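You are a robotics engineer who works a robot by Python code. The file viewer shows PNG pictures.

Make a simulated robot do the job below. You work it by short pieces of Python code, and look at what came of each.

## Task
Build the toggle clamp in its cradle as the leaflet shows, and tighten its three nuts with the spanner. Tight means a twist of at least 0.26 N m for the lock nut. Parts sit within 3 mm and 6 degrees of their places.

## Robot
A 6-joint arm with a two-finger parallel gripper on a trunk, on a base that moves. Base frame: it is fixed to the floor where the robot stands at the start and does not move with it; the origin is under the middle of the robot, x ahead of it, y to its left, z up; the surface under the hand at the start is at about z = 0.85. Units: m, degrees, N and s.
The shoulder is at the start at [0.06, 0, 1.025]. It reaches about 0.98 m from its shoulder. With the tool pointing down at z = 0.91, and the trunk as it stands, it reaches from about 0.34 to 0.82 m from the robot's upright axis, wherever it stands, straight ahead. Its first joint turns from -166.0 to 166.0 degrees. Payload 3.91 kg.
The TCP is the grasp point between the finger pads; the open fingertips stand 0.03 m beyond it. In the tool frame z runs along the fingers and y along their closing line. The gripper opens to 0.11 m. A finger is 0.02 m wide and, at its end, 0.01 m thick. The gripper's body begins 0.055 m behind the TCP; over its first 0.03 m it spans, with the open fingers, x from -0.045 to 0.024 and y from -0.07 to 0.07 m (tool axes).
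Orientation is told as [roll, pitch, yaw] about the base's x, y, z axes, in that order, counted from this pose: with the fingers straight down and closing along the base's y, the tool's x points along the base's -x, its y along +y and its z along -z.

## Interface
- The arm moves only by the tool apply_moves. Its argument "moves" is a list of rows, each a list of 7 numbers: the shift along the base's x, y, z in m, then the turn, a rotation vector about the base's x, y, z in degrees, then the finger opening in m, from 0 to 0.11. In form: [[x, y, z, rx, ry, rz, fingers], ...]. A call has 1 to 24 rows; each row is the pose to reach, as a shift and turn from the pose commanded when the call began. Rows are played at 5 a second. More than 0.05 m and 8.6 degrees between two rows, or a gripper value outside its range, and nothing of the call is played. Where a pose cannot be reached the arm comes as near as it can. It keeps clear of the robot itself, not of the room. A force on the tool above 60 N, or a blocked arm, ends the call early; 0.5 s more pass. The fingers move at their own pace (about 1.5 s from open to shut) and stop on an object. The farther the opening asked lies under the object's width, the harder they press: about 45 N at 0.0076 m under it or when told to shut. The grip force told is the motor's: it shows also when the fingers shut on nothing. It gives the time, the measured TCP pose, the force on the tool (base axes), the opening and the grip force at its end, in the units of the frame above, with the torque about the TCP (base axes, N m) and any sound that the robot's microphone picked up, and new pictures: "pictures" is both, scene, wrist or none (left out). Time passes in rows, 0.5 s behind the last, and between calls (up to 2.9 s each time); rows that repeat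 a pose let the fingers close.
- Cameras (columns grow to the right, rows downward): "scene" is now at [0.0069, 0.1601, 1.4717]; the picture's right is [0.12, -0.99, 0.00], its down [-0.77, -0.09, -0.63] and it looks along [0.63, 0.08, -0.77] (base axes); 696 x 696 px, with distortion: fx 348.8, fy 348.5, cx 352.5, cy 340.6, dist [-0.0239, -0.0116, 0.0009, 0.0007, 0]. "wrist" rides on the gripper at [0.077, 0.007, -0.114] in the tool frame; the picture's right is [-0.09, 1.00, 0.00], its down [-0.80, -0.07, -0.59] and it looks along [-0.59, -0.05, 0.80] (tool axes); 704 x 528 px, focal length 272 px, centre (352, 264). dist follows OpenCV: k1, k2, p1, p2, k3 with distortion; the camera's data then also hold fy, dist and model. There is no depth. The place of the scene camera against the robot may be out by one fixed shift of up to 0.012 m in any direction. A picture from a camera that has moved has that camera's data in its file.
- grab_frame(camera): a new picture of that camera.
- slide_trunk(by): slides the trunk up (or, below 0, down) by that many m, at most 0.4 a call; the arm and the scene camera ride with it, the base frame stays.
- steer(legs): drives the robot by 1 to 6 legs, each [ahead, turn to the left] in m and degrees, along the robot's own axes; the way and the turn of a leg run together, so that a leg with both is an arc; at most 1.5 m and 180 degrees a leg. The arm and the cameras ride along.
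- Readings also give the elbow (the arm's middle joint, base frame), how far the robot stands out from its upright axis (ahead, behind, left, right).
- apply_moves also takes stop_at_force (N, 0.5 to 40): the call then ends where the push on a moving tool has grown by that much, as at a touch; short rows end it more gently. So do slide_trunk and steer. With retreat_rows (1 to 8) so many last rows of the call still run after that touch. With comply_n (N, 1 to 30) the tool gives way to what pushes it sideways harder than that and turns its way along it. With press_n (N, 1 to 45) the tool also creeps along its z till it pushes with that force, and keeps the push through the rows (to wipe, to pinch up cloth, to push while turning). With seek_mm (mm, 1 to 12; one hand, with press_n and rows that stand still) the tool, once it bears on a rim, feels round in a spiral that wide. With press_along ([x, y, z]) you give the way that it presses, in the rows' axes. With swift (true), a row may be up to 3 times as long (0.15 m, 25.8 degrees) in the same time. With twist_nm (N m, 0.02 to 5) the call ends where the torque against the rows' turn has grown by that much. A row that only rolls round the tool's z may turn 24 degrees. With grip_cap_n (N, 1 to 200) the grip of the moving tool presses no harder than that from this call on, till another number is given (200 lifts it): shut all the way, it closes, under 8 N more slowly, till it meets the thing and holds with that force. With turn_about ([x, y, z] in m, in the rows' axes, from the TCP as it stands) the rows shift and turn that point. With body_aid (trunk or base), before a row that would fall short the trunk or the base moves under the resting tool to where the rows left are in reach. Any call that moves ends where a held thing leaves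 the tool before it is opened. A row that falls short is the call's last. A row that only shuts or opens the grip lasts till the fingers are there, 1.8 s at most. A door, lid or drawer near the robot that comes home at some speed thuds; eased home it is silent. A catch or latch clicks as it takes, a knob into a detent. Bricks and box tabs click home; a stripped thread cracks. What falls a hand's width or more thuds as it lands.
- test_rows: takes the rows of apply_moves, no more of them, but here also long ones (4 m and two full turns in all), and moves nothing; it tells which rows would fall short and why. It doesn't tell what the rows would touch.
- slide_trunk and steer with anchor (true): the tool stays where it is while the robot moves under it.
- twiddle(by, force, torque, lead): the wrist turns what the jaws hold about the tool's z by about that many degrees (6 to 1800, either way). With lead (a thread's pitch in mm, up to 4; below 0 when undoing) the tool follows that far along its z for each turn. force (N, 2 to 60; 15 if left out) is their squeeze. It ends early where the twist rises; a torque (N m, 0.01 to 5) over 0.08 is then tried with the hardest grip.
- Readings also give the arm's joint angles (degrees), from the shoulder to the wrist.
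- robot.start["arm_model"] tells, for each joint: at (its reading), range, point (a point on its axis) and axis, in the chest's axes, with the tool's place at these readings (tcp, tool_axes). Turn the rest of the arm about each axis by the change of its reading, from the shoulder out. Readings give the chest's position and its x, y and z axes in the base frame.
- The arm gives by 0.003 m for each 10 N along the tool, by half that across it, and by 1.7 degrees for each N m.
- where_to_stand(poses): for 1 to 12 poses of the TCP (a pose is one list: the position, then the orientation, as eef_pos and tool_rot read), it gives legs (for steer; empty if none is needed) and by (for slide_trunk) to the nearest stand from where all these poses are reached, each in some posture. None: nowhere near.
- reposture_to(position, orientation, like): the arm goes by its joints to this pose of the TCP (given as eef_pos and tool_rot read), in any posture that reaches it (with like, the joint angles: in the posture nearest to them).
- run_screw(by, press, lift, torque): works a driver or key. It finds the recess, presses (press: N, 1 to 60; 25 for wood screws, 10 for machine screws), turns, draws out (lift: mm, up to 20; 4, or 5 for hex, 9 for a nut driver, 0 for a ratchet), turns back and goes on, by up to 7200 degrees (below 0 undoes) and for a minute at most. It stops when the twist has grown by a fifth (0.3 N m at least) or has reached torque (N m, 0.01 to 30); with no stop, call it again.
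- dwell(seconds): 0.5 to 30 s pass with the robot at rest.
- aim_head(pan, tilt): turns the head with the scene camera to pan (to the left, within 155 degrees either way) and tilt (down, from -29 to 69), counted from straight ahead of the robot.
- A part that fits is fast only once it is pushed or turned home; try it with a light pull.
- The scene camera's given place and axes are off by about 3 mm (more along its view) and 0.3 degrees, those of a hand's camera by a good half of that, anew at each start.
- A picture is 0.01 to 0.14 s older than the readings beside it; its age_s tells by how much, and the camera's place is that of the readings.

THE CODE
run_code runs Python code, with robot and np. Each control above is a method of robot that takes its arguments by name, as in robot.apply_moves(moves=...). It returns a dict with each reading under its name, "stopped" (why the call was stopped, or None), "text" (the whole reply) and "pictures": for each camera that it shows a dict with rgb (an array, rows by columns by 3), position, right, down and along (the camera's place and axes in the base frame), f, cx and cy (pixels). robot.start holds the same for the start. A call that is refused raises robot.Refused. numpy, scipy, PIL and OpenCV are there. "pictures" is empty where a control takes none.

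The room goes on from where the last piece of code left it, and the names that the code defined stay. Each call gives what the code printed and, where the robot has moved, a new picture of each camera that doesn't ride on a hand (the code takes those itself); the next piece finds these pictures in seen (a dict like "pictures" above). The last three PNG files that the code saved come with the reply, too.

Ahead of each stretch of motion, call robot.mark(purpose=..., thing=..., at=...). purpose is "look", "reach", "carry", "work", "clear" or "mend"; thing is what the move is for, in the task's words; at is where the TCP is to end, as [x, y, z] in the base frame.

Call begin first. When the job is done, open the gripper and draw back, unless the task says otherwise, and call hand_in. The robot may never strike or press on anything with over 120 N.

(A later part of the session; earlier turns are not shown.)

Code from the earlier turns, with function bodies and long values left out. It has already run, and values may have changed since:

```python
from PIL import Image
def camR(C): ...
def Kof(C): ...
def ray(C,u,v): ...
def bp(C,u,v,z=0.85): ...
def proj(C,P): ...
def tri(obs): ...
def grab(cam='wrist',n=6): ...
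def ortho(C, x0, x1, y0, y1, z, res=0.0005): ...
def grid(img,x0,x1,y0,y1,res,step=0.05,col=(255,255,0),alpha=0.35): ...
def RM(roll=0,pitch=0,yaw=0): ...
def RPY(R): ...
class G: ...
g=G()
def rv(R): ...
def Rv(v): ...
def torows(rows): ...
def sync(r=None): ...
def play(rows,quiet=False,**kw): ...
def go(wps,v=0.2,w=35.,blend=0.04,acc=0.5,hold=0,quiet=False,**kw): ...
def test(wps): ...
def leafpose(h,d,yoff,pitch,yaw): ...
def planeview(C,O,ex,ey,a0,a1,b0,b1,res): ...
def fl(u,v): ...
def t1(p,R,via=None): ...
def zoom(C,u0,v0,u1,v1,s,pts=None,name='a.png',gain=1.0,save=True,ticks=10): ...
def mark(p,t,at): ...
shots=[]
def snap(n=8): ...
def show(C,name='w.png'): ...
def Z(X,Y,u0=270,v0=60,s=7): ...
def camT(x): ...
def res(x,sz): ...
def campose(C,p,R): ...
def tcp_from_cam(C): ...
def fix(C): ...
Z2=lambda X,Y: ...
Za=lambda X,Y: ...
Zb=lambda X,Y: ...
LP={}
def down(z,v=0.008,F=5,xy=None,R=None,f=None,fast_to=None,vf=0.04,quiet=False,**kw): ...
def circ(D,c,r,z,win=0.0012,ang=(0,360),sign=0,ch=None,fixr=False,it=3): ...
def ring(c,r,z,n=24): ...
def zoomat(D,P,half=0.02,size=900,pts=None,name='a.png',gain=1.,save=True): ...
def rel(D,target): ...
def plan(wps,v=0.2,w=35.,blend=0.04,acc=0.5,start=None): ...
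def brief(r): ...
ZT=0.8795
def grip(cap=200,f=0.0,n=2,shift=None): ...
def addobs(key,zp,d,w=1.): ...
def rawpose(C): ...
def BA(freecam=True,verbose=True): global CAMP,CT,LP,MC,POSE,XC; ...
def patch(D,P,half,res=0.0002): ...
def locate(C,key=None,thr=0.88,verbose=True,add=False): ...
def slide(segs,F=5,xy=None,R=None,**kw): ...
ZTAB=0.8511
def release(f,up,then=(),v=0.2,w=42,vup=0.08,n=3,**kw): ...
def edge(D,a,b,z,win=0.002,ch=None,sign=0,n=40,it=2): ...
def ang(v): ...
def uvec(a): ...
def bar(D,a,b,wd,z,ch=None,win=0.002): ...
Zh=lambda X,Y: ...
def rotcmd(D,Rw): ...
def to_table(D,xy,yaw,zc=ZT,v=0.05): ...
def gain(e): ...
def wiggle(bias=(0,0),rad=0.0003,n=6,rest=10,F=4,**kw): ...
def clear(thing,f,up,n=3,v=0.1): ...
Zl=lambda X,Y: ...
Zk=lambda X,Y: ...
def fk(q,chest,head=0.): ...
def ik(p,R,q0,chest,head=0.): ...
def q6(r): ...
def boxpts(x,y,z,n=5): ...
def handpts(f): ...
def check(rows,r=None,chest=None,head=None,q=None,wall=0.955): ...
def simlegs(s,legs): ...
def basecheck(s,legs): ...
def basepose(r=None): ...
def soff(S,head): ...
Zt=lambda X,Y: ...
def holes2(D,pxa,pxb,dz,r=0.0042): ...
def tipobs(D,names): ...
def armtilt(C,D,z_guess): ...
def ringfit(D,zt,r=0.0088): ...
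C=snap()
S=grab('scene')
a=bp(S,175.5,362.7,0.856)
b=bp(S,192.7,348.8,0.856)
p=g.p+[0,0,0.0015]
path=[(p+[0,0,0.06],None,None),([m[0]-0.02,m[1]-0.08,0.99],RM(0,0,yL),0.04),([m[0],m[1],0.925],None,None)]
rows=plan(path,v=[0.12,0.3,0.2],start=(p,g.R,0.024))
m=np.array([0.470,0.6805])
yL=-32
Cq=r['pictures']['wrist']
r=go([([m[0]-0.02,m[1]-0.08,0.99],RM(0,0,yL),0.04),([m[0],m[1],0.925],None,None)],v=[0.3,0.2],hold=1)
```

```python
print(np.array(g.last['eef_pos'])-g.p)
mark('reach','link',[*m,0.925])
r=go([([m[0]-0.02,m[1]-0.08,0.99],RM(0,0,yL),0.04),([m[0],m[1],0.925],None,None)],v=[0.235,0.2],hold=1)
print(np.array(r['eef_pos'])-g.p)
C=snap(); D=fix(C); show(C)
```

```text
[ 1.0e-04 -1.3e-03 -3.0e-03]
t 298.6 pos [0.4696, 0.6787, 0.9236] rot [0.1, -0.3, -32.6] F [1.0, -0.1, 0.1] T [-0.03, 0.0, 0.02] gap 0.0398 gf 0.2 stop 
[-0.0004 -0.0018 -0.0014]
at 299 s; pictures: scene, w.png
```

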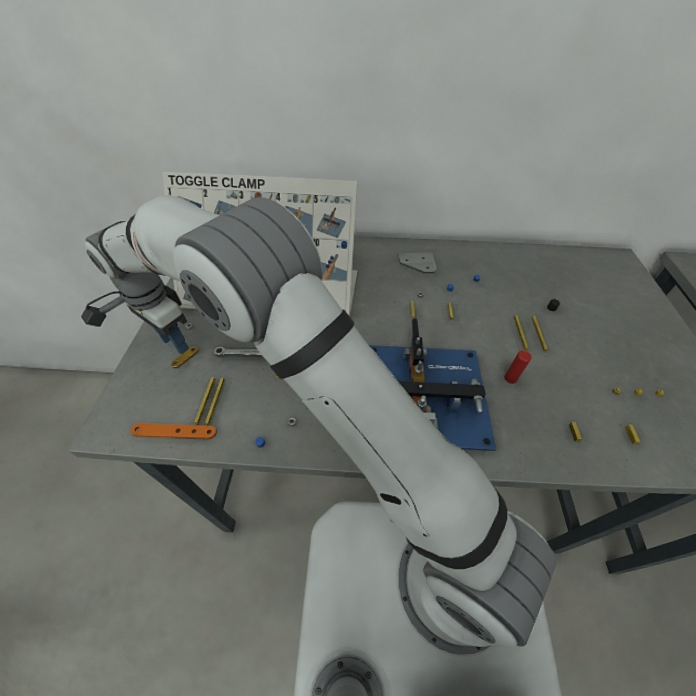

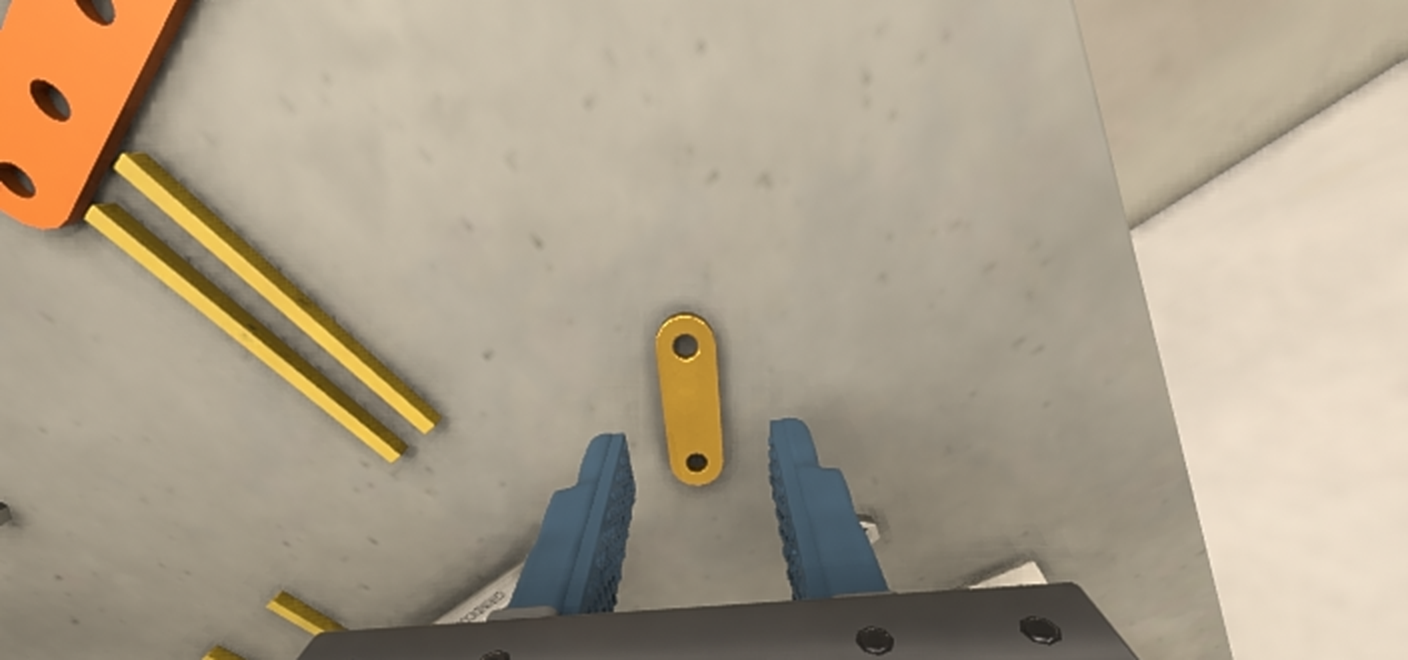

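```python
sync(); C=snap(); D=fix(C); print(D['tcp'][0],RPY(D['tcp'][1]))
zt=ZTAB+0.005
a,ra,qa=circ(D,bp(D,342.7,173,zt),0.0042,zt); b,rb,qb=circ(D,bp(D,348.5,231,zt),0.0042,zt); print(a,b,ra,rb,np.linalg.norm(a-b),ang(b-a))
a2,b2,w1,w2=bar(D,a,b,0.020,zt); print(a2,b2,w1,w2,ang(b2-a2))
zoomat(D,[*(a+b)/2,zt],0.04,pts=np.r_[ring(a,ra,zt),ring(b,rb,zt)])
# also measure top plate & nut from here
```

```text
[0.46906745 0.67950551 0.92281504] [  0.15247292  -0.28019824 -32.62153839]
[0.45048648 0.68813172] [0.48724397 0.66383844] 0.004155515905844349 0.004022131974636167 0.04405991833687953 -33.46099441429426
[0.45050966 0.6881668 ] [0.48723176 0.66381997] 0.01981463373297063 0.020040335507025338 -33.54445762061619
at 299 s; pictures: a.png
```

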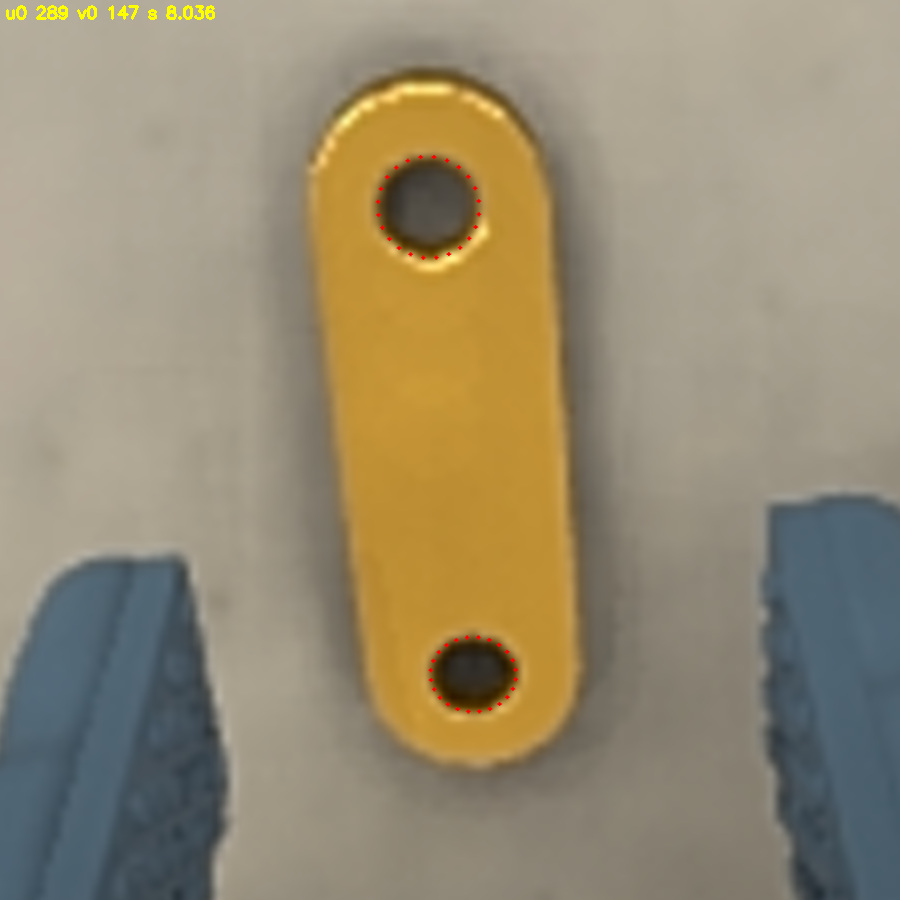

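```python
m=(a2+b2)/2; yL=ang(b2-a2)
mark('reach','link',[*m,ZT])
r=to_table(D,m,yL)
C=snap(); D=fix(C); print(D['tcp'][0],RPY(D['tcp'][1]))
a_,_,_=circ(D,a,0.0042,zt); b_,_,_=circ(D,b,0.0042,zt); 
pT,RT=D['tcp']; print('in tool',(RT.T@(np.r_[a_,zt]-pT)*1000).round(1),(RT.T@(np.r_[b_,zt]-pT)*1000).round(1))
show(C)
```

```text
t 302.1 pos [0.4698, 0.6767, 0.8798] rot [-0.1, 0.2, -33.5] F [-0.5, 0.6, 0.8] T [-0.04, 0.01, 0.02] gap 0.0398 gf 0.0 stop stopped in row 6: the force on the tool changed by as much as was aske
[0.47063734 0.67679377 0.87992208] [-2.03006944e-02  1.93588061e-01 -3.35262535e+01]
in tool [23.2 -1.5 23.9] [-21.   -1.4  23.8]
at 302 s; pictures: scene, w.png
```

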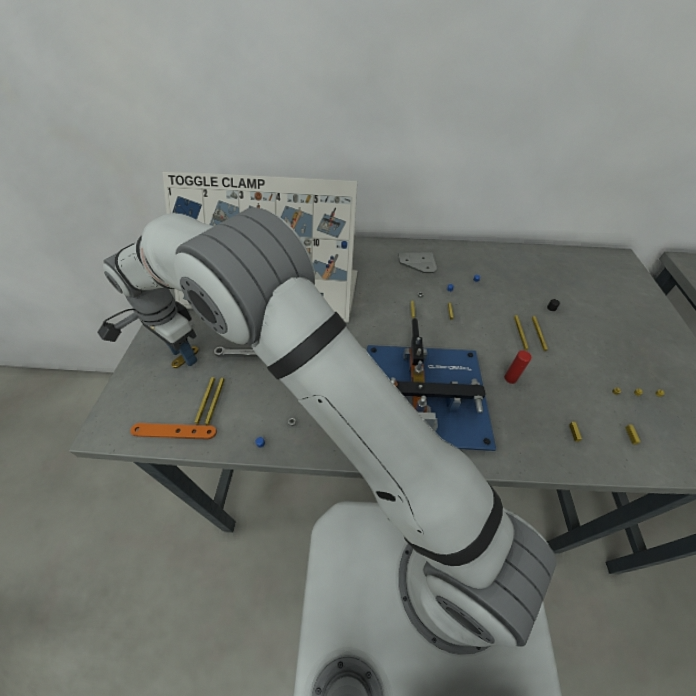

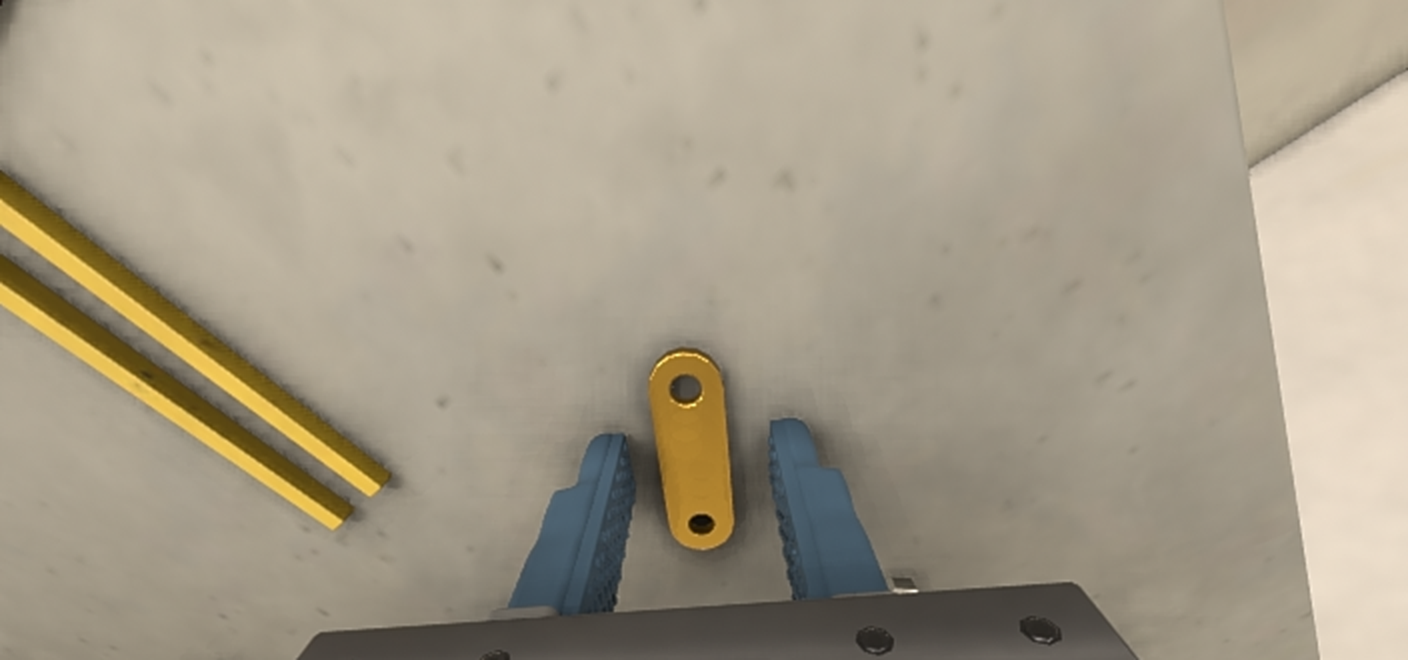

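```python
r=grip(200,0.0,2,np.array([0,0,0.0006]))
C=snap(); D=fix(C); pT,RT=D['tcp']
a_,_,_=circ(D,a_+RT[:2,1]*0.0014,0.0042,zt); b_,_,_=circ(D,b_+RT[:2,1]*0.0014,0.0042,zt)
ha=RT.T@(np.r_[a_,zt]-pT); hb=RT.T@(np.r_[b_,zt]-pT); print('in tool',(ha*1000).round(1),(hb*1000).round(1))
assert 0.016<r['finger_gap']<0.021
XP=np.array([0.383,0.1876]); yt=ang(LP['P1'][:2]-XP); Rt=RM(0,0,yt)
tg=np.r_[LP['P1'][:2],0]-Rt@hb; tg[2]=0.9555
mark('carry','link',[tg[0],tg[1],0.931])
r=go([(g.p+[0,0,0.05],None,None),([g.p[0]-0.01,g.p[1]-0.08,0.985],None,None),([tg[0],tg[1]+0.03,0.985],Rt,None),(tg,None,None)],v=[0.15,0.22,0.235,0.1],hold=2)
C=snap(); D=locate(C); show(C)
```

```text
t 303.1 pos [0.4697, 0.6761, 0.8806] rot [-0.1, 0.2, -33.5] F [0.1, 0.2, 0.0] T [0.0, 0.07, 0.0] gap 0.0187 gf 44.9 stop 
in tool [23.   0.1 24.5] [-21.3   0.   24.4]
t 307.0 pos [0.4054, 0.1873, 0.9567] rot [0.0, 0.1, -1.4] F [-0.2, 0.2, -0.5] T [0.0, 0.01, 0.06] gap 0.0187 gf 45.1 stop 
    mean force: [-0.27, -0.45, -0.5]
located: 9/10 marks, med 0.20 px, shift [ 0.1 -0.1 -0.1] [-0.01  0.   -0.03] tcp [0.4056 0.1866 0.9567] [-0.02  0.1  -1.37] tcp-cmd [-0.4 -0.5  1.2]
at 307 s; pictures: scene, w.png
```

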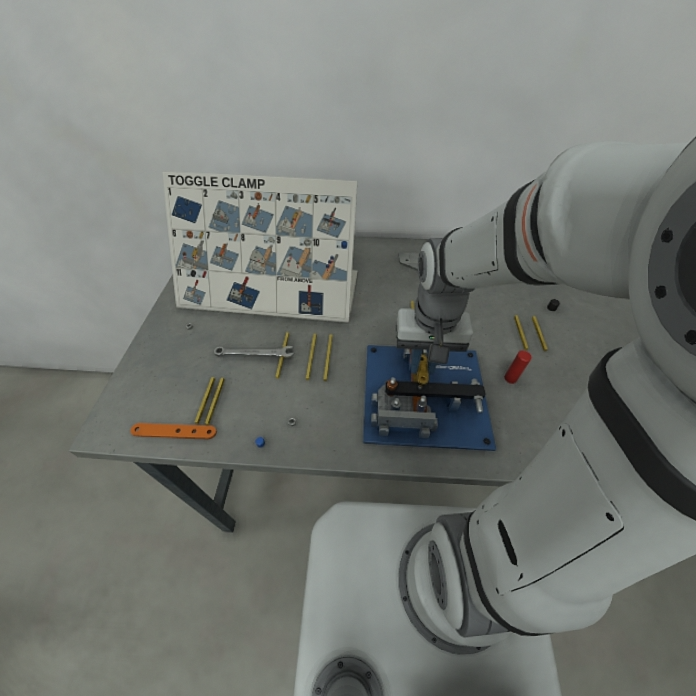

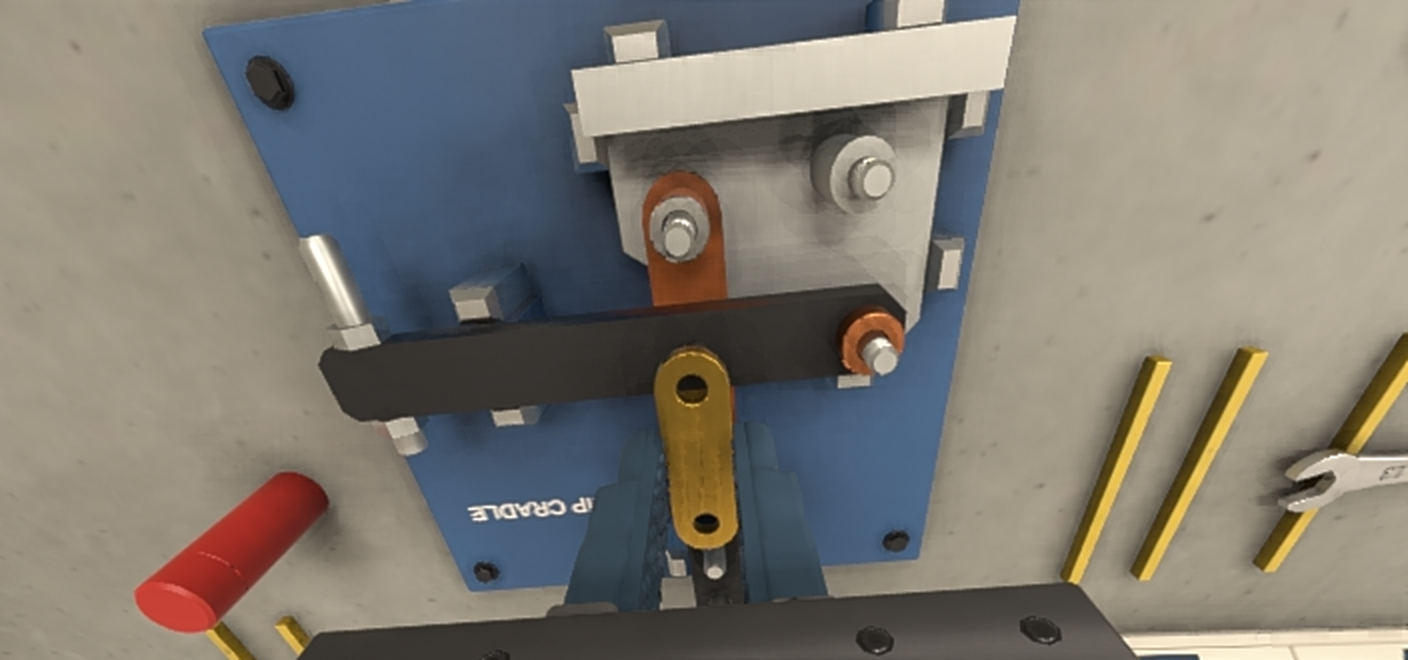

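```python
pT,RT=D['tcp']; A_=pT+RT@ha; B_=pT+RT@hb
a_,_,_=circ(D,A_,0.0042,A_[2]); b_,_,_=circ(D,B_,0.0042,B_[2])
print('near-XP',((a_-XP)*1000).round(2),'far-P1',((b_-LP['P1'][:2])*1000).round(2))
e=-( (a_-XP)+(b_-LP['P1'][:2]))/2
xy=g.p[:2]+gain(e); print(e*1000)
zc=rel(D,[0,0,0.902+0.0294])[2]
mark('carry','link',[*xy,0.9314])
r=slide([(zc+0.0205,0.02),(zc+0.012,0.010),(zc+0.007,0.02),(zc-0.003,0.008)],F=3.5,xy=xy)
C=snap(); D=locate(C); show(C)
```

```text
near-XP [-0.22 -0.32] far-P1 [-0.35 -0.52]
[0.28191896 0.42102883]
t 309.7 pos [0.4062, 0.1873, 0.9378] rot [0.0, 0.1, -1.4] F [-0.4, 0.2, -0.7] T [-0.01, -0.01, -0.01] gap 0.0187 gf 45.1 stop stopped in row 11: the force on the tool changed by as much as was ask
located: 6/6 marks, med 0.21 px, shift [ 0.5 -0.6 -0.5] [ 0.01  0.01 -0.01] tcp [0.4062 0.1865 0.9374] [ 0.03  0.15 -1.42] tcp-cmd [ 0.  -0.8 -0.4]
at 310 s; pictures: scene, w.png
```

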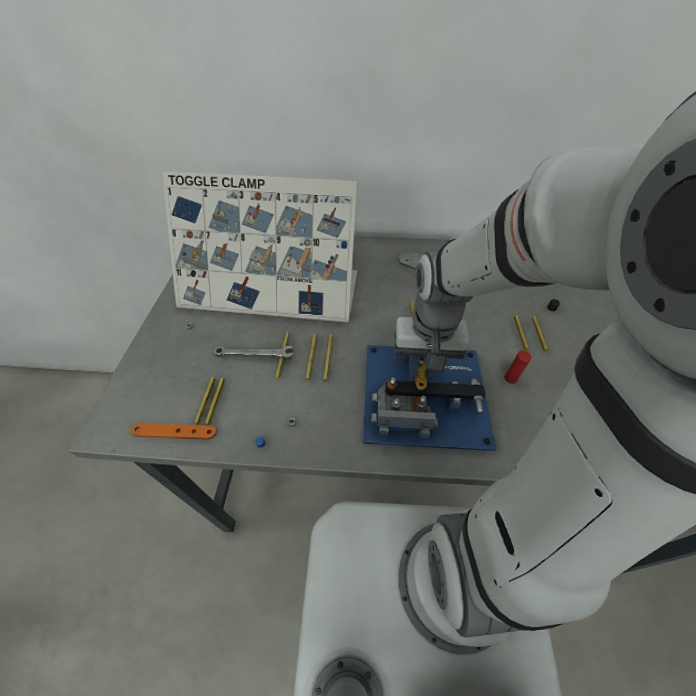

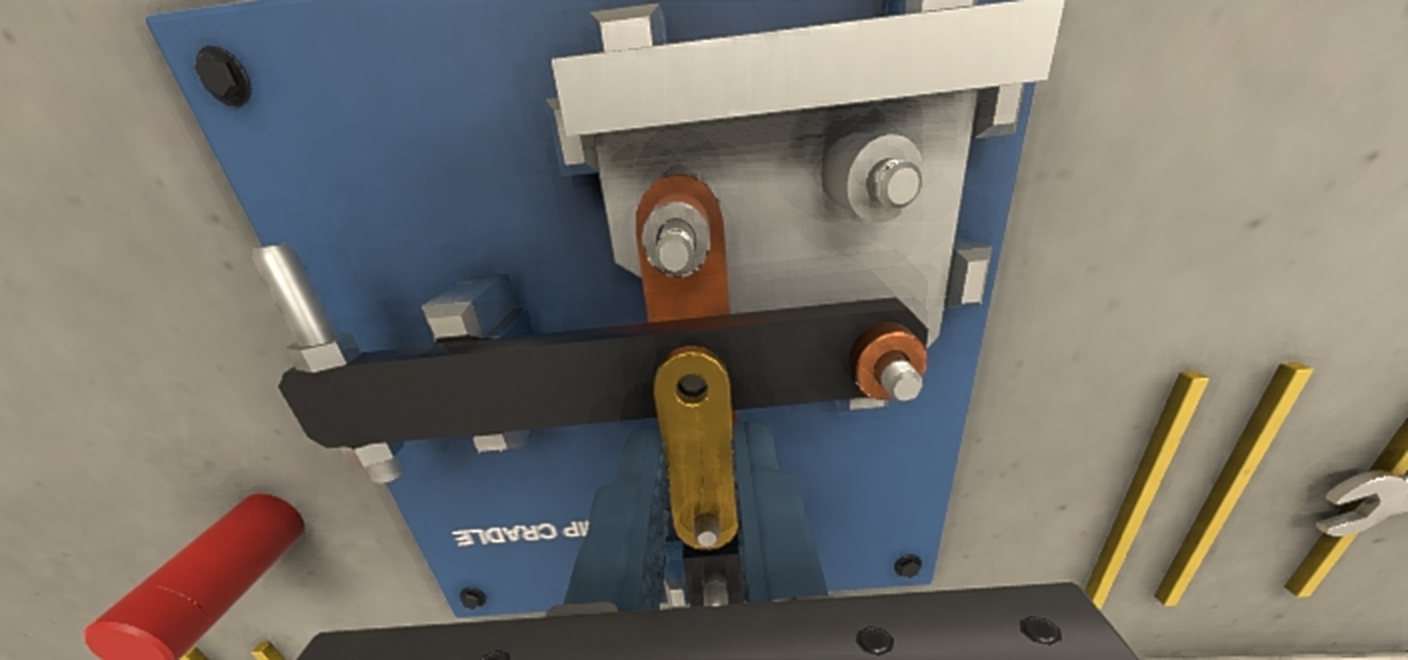

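```python
pT,RT=D['tcp']; A_=pT+RT@ha; B_=pT+RT@hb
a_,ra,_=circ(D,A_,0.0042,A_[2]); print(a_,ra,A_,B_)
i1=zoomat(D,A_,0.012,600,pts=np.r_[ring(XP,0.003,0.907),ring(a_,ra,A_[2])],save=False,gain=1.3)
i2=zoomat(D,B_,0.02,600,save=False,gain=1.5)
C0=[c for c in shots if abs(c['read'][0][2]-0.9307)<0.0002][-1]; D0=locate(C0)
c_,r_,q_=circ(D0,XP,0.0028,0.907,win=0.001,ch=(1,1,1),sign=-1); print(c_,r_,q_)
i3=zoomat(D0,[*XP,0.907],0.012,600,pts=ring(c_,r_,0.907),save=False,gain=1.3)
Image.fromarray(np.hstack([i1,i2,i3])).save('a.png')
```

```text
[0.38328277 0.18728004] 0.004188417079234651 [0.38313407 0.1872307  0.9129311 ] [0.42742793 0.18606029 0.91296749]
located: 9/9 marks, med 0.19 px, shift [0.6 0.5 0.2] [-0.03 -0.01 -0.02] tcp [0.384  0.2392 0.9311] [0.09 0.02 0.6 ] tcp-cmd [0.3 0.  0.4]
[0.38300288 0.18777955] 0.002941020613280967 0.03640673062818821
at 310 s; pictures: a.png
```

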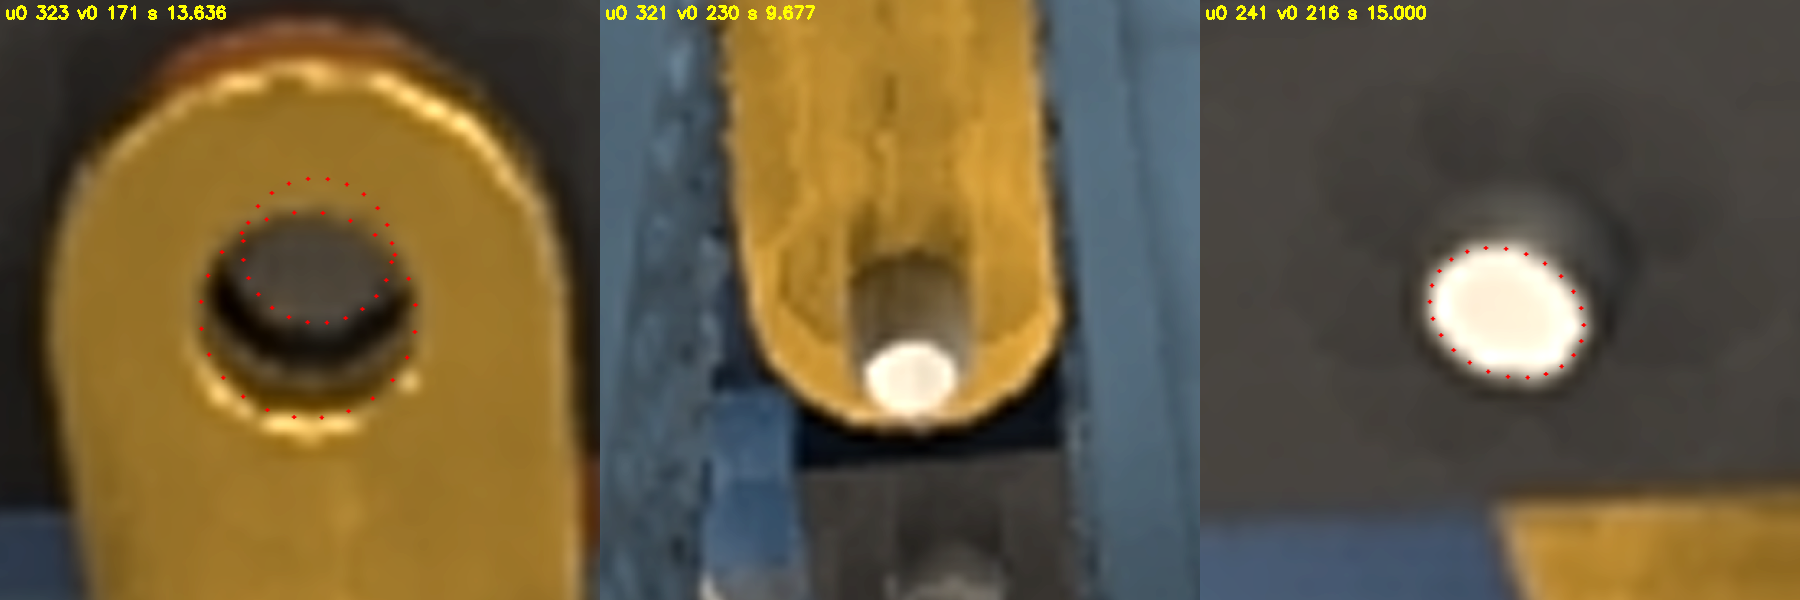

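```python
xy=g.p[:2]+np.array([-0.0001,0.0004]); zc=rel(D,[0,0,0.902+0.0294])[2]
r=slide([(zc-0.003,0.008)],F=5,xy=xy)
C=snap(); D=locate(C); show(C)
```

```text
t 311.5 pos [0.4067, 0.1885, 0.9313] rot [0.0, 0.1, -1.4] F [-0.3, -0.6, 1.1] T [-0.04, 0.03, 0.01] gap 0.0187 gf 45.2 stop stopped in row 6: the force on the tool changed by as much as was aske
located: 5/5 marks, med 0.29 px, shift [-0.1  0.   0.1] [-0.04  0.01  0.08] tcp [0.4063 0.1874 0.9312] [-0.03  0.13 -1.31] tcp-cmd [-0.4 -1.1 -0.1]
at 312 s; pictures: scene, w.png
```

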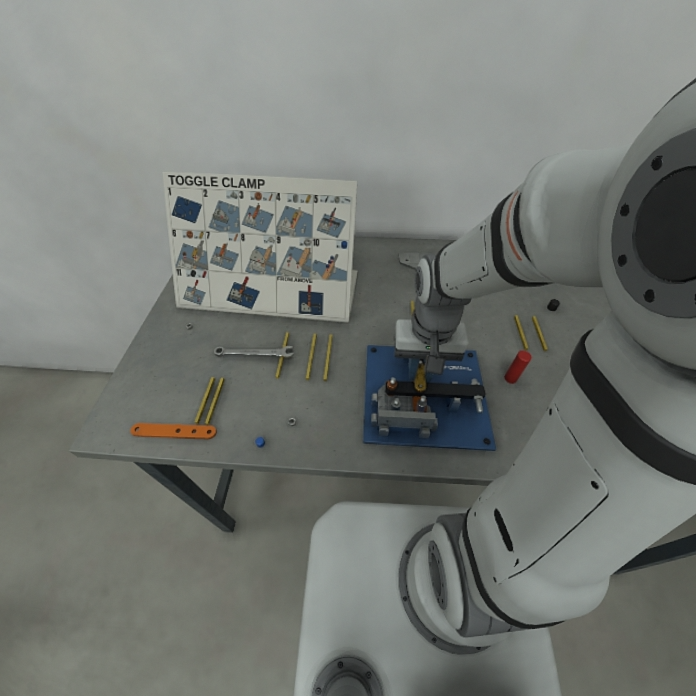

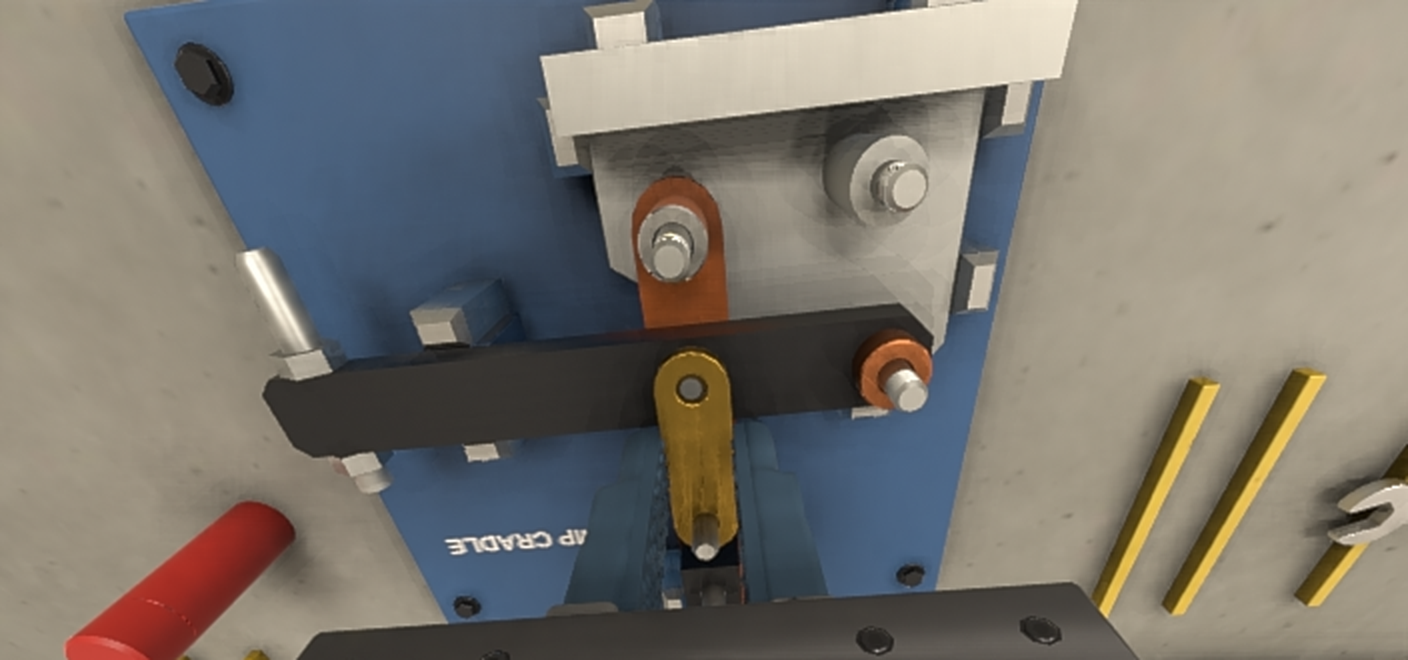

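```python
p=g.p+[0,0,0.0003]; hs=np.array([0.299,0.705]); h3=np.array([0.301,0.570]); yP=ang(h3-hs); m=hs+0.048*uvec(yP)[:2]
rows0=[(p,g.R,0.03)]*2
path=[(p+[0,0,0.05],None,None),([m[0]+0.01,m[1]-0.06,0.985],RM(0,0,yP),0.042),([m[0],m[1],0.925],None,None)]
rows=plan(path,v=[0.12,0.235,0.15],w=41,start=(p,g.R,0.03)); check(rows); print(len(rows))
mark('clear','link',p+[0,0,0.05]); r=play(rows0+rows[:3],quiet=True) if False else None
clear('link',0.03,0.05,n=2,v=0.12)
mark('reach','top handle plate',[*m,0.925])
r=go(path[1:],v=[0.235,0.15],w=41,hold=1); print(r['joint angles'])
sync(); C=snap(); D=fix(C); show(C)
```

```text
{'-ikerr': (-0.0, 18), 'elbow': (97.077, 18), '-elbow': (-137.165, 0), 'upper': (0.479, 18), 'wall': (0.498, 1), 'fore': (0.279, 0), 'wrist': (0.242, 0), 'fing': (0.207, 5), 'body': (0.198, 0), 'z body': (0.13, 18), 'cam': (0.313, 0), 'z cam': (0.175, 18)} q [-68.  30.  97.   0.  53. 157.]
19
t 317.4 pos [0.3005, 0.6545, 0.9234] rot [0.2, 0.0, -89.0] F [0.3, -0.3, -1.0] T [0.02, 0.01, -0.04] gap 0.0418 gf 0.0 stop 
[-68.2, 29.3, 0.0, 97.7, -0.2, 52.9, 156.8]
at 317 s; pictures: scene, w.png
```

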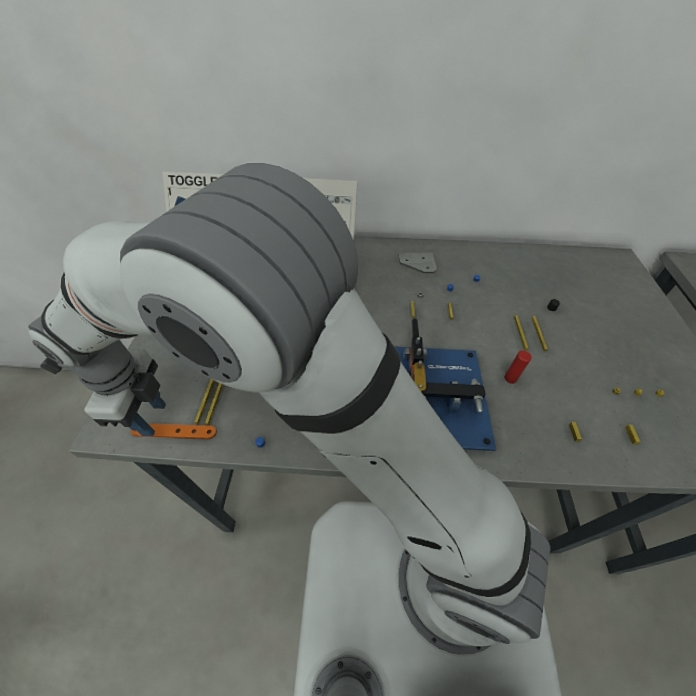

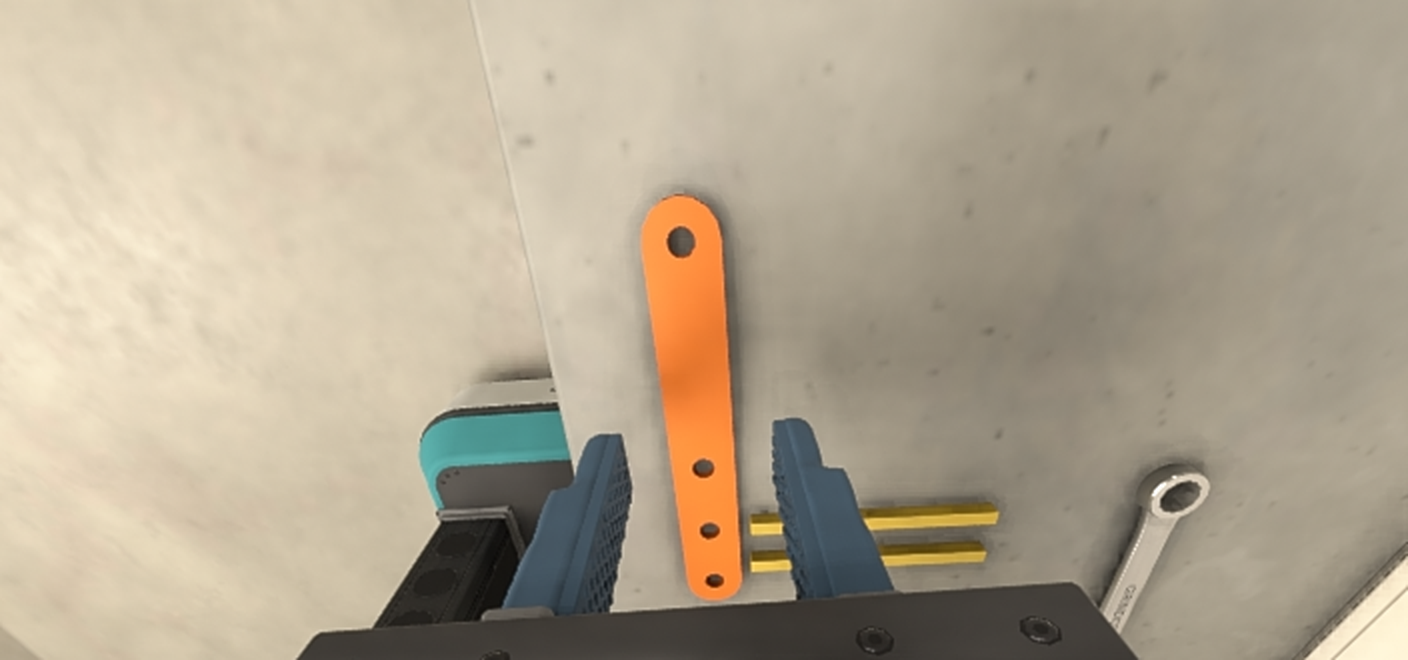

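```python
Dplate=D; zt=ZTAB+0.005; H=[]
for px in [(340.5,121),(351.7,234),(355,265),(357.3,290)]:
    c,r_,q=circ(D,bp(D,*px,zt),0.0042,zt,ch=(1,0,-1),sign=1); H.append(c); print(c.round(4),round(r_*1000,2),round(np.linalg.norm(c-H[0])*1000,2))
yP=ang(H[3]-H[0]); a2,b2,w1,w2=bar(D,H[0],H[3],0.024,zt,ch=(1,0,-1)); print(yP,ang(b2-a2),a2-H[0],w1,w2)
print([round(np.linalg.norm(LP[k][:2]-LP['Btip'][:2])*1000,2) for k in('P1','P2','P3')])
m=a2+0.046*uvec(yP)[:2]
mark('reach','top handle plate',[*m,ZT])
r=to_table(D,m,yP)
C=snap(); D=fix(C); pT,RT=D['tcp']; print(pT,RPY(RT))
c,r_,q=circ(D,H[0],0.0042,zt,win=0.002,ch=(1,0,-1),sign=1); print('in tool',(RT.T@(np.r_[c,zt]-pT)*1000).round(1))
show(C)
```

```text
[0.2989 0.7062] 4.0 0.0
[0.2999 0.6285] 3.81 77.76
[0.3002 0.5986] 3.69 107.69
[0.3005 0.5706] 3.51 135.64
-89.29564900171046 -89.24544121872721 [-2.28932036e-05 -2.81445916e-07] 0.024045057339825468 0.024320354523807146
[np.float64(78.67), np.float64(108.7), np.float64(136.98)]
t 320.9 pos [0.298, 0.6602, 0.8805] rot [0.2, 0.0, -89.4] F [1.4, 0.3, 0.9] T [0.01, 0.0, -0.03] gap 0.0418 gf 0.1 stop stopped in row 7: the force on the tool changed by as much as was aske
[0.29857457 0.6604211  0.88040685] [ 1.81018908e-01  2.70750390e-02 -8.94285842e+01]
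in tool [45.2  1.1 24.3]
at 321 s; pictures: scene, w.png
```

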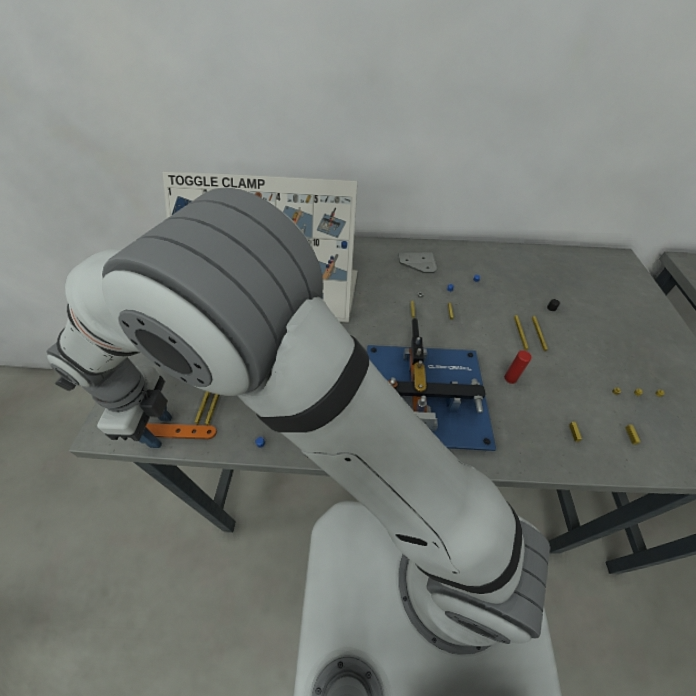

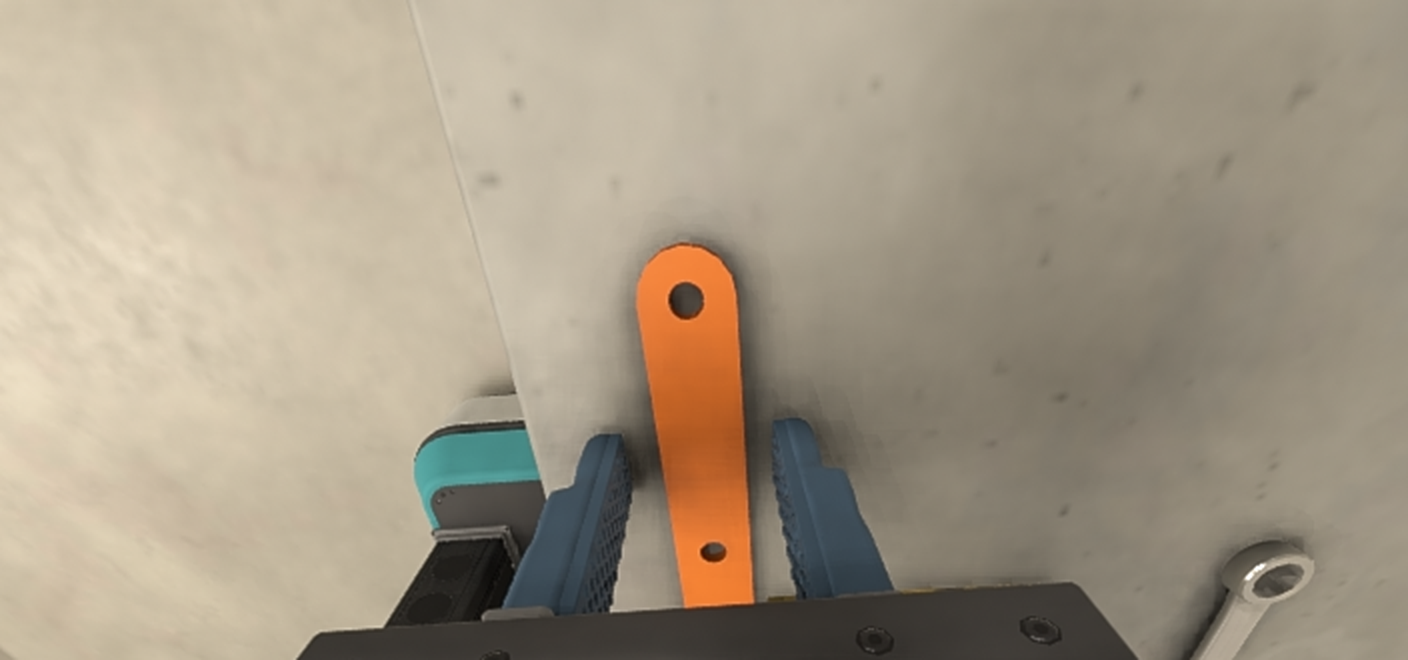

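```python
zc0=pT[2]
r=grip(200,0.0,2,np.array([0,0,0.0005]))
assert 0.02<r['finger_gap']<0.025
C=snap(); D=fix(C); pT,RT=D['tcp']; dz=0.0284-0.005+(pT[2]-zc0)+0.0002; zt=pT[2]-dz; print('dz',dz)
a_,ra,_=circ(D,bp(D,343,150,zt),0.0042,zt,win=0.002,ch=(1,0,-1),sign=1); b_,rb,_=circ(D,bp(D,355,276,zt),0.0042,zt,win=0.002,ch=(1,0,-1),sign=1)
a2,b2,w1,w2=bar(D,a_,b_,0.024,zt,ch=(1,0,-1))
ha=RT.T@(np.r_[a_,zt]-pT); hb=RT.T@(np.r_[b_,zt]-pT); print('in tool',(ha*1000).round(2),(hb*1000).round(2),ra,rb,w1,w2,ang(b2-a2)-RPY(RT)[2],ang(b_-a_)-RPY(RT)[2])
off=ang(b2-a2)-RPY(RT)[2]
yH=ang(LP['P3'][:2]-LP['Btip'][:2]); Rt=RM(0,0,yH-off)
tg=np.r_[LP['Btip'][:2],0]-Rt@ha; tg[2]=0.925+0.006+dz+0.005
mark('carry','top handle plate',[tg[0],tg[1],0.936])
r=go([(g.p+[0,0,0.06],None,None),([g.p[0]+0.01,g.p[1]-0.04,0.985],None,None),([tg[0],tg[1]+0.02,0.985],Rt,None),(tg,None,None)],v=[0.12,0.2,0.235,0.08],w=40,hold=2)
C=snap(); D=locate(C); show(C)
```

```text
t 321.9 pos [0.2995, 0.6608, 0.8808] rot [0.2, 0.0, -89.4] F [0.1, -0.3, 0.1] T [-0.01, 0.03, -0.03] gap 0.0233 gf 45.1 stop 
dz 0.023921811981111474
in tool [45.25 -0.12 23.99] [-32.41   0.36  23.87] 0.004087932456012079 0.00398190906923234 0.024043721550349572 0.023989762706355097 0.3318676763022239 0.35177122475055
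t 326.3 pos [0.3939, 0.1872, 0.9589] rot [-0.2, 0.2, -1.3] F [-0.1, 0.5, -1.4] T [-0.02, 0.01, 0.01] gap 0.0233 gf 44.8 stop 
    mean force: [-0.13, -0.01, -1.51]
located: 10/12 marks, med 0.40 px, shift [ 0.3 -0.7  0.4] [ 0.02 -0.05  0.02] tcp [0.3942 0.187  0.9594] [-0.17  0.19 -1.22] tcp-cmd [ 0.2  0.1 -0.5]
at 326 s; pictures: scene, w.png
```

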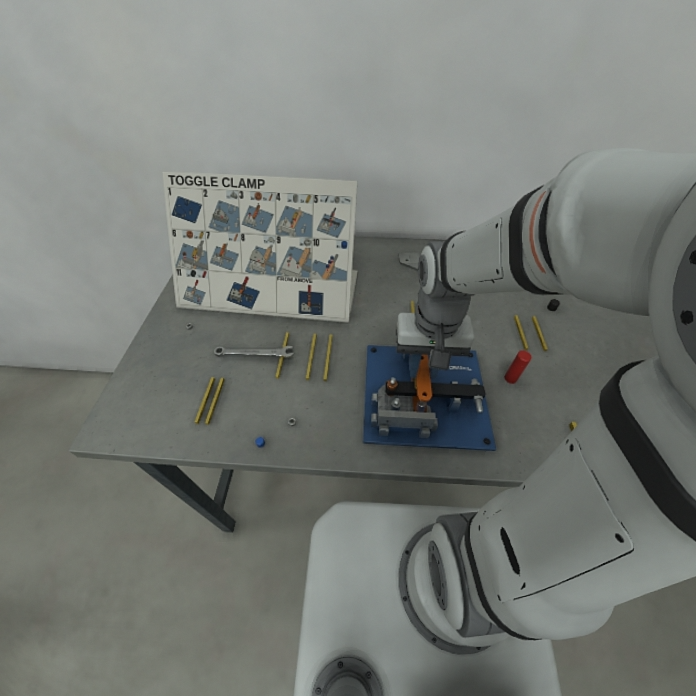

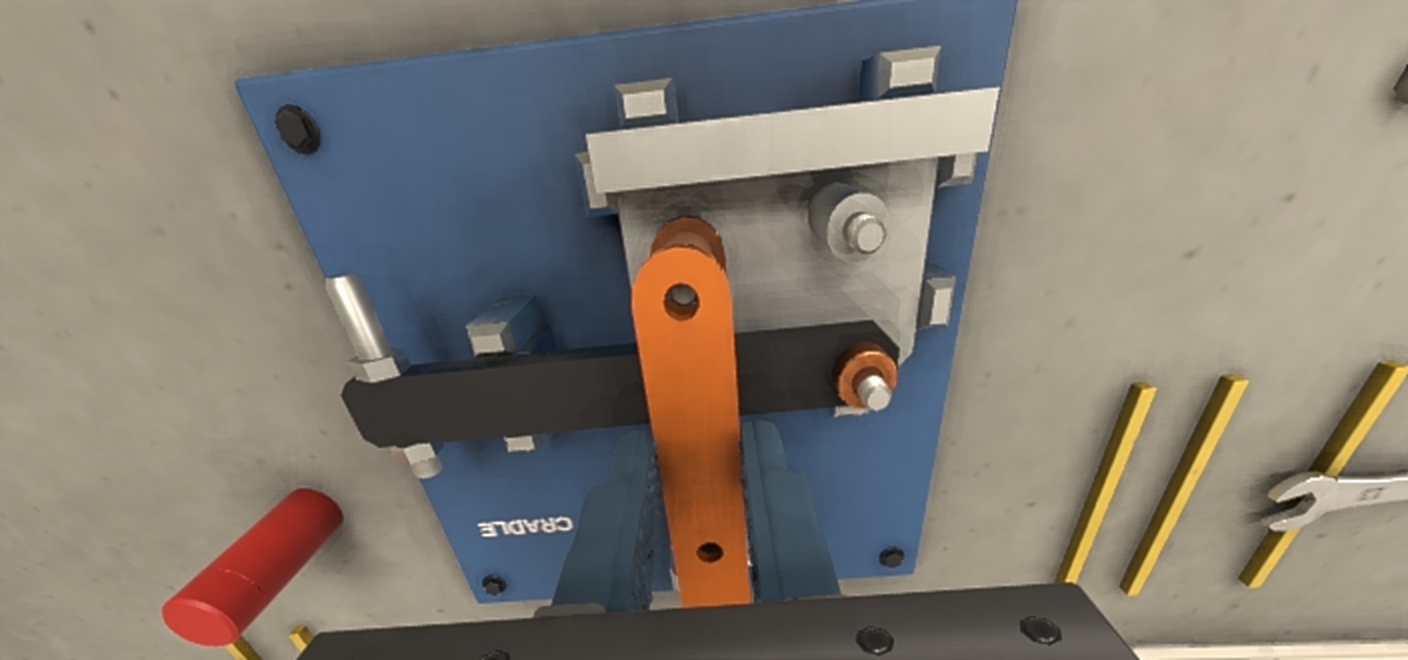

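```python
pT,RT=D['tcp']; A_=pT+RT@ha; B_=pT+RT@hb
a_,ra,_=circ(D,A_,0.0042,A_[2],ch=(1,0,-1),sign=1,win=0.0008); b_,rb,_=circ(D,B_,0.0042,B_[2],win=0.0008)
a2,b2,w1,w2=bar(D,a_,a_+0.03*uvec(yH)[:2],0.024,A_[2],ch=(1,0,-1))
print('B hole-stud',((a_-LP['Btip'][:2])*1000).round(2),ra,'P1',((b_-LP['P1'][:2])*1000).round(2),rb,'dir',ang(b_-a_),yH,ang(b2-a2),a2-a_,w1,w2,A_)
o=tipobs(D,['Atip','Ctip'])
zoomat(D,A_,0.014,800,pts=np.r_[ring(LP['Btip'],0.0032,0.925),ring(a_,ra,A_[2])],gain=1.2)
```

```text
B hole-stud [ 0.34 -0.09] 0.004157881513966602 P1 [-0.62 -0.16] 0.0041752763174152515 dir -0.9544923797430074 -0.9833049569905109 -0.7680150728325317 [-1.32823929e-06 -7.73870136e-05] 0.024194169263916484 0.024329673859055444 [0.34883671 0.1877852  0.93559553]
Atip [1.02 0.13] 3.13 | Ctip [0.39 0.28] 3.0 |
at 326 s; pictures: a.png
```

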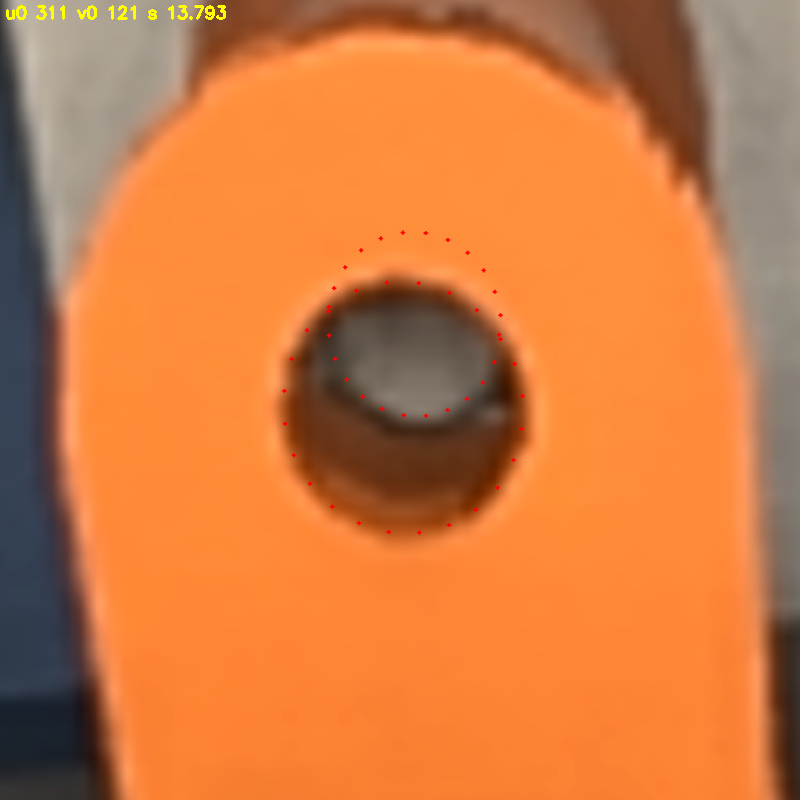

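```python
zc=rel(D,[0,0,0.912+dz])[2]
mark('carry','top handle plate',[g.p[0],g.p[1],0.936])
r=slide([(zc+0.008,0.008),(zc-0.003,0.010)],F=3)
C=snap(); D=locate(C); show(C)
```

```text
t 329.0 pos [0.3957, 0.1875, 0.9472] rot [-0.2, 0.2, -1.3] F [-0.1, 0.4, 0.0] T [0.01, 0.03, 0.0] gap 0.0233 gf 45.4 stop stopped in row 11: the force on the tool changed by as much as was ask
located: 7/10 marks, med 0.44 px, shift [-0.8 -0.6 -0.3] [-0.04 -0.08  0.03] tcp [0.3941 0.1872 0.9469] [-0.2   0.16 -1.24] tcp-cmd [-1.6 -0.3 -0.3]
at 329 s; pictures: scene, w.png
```

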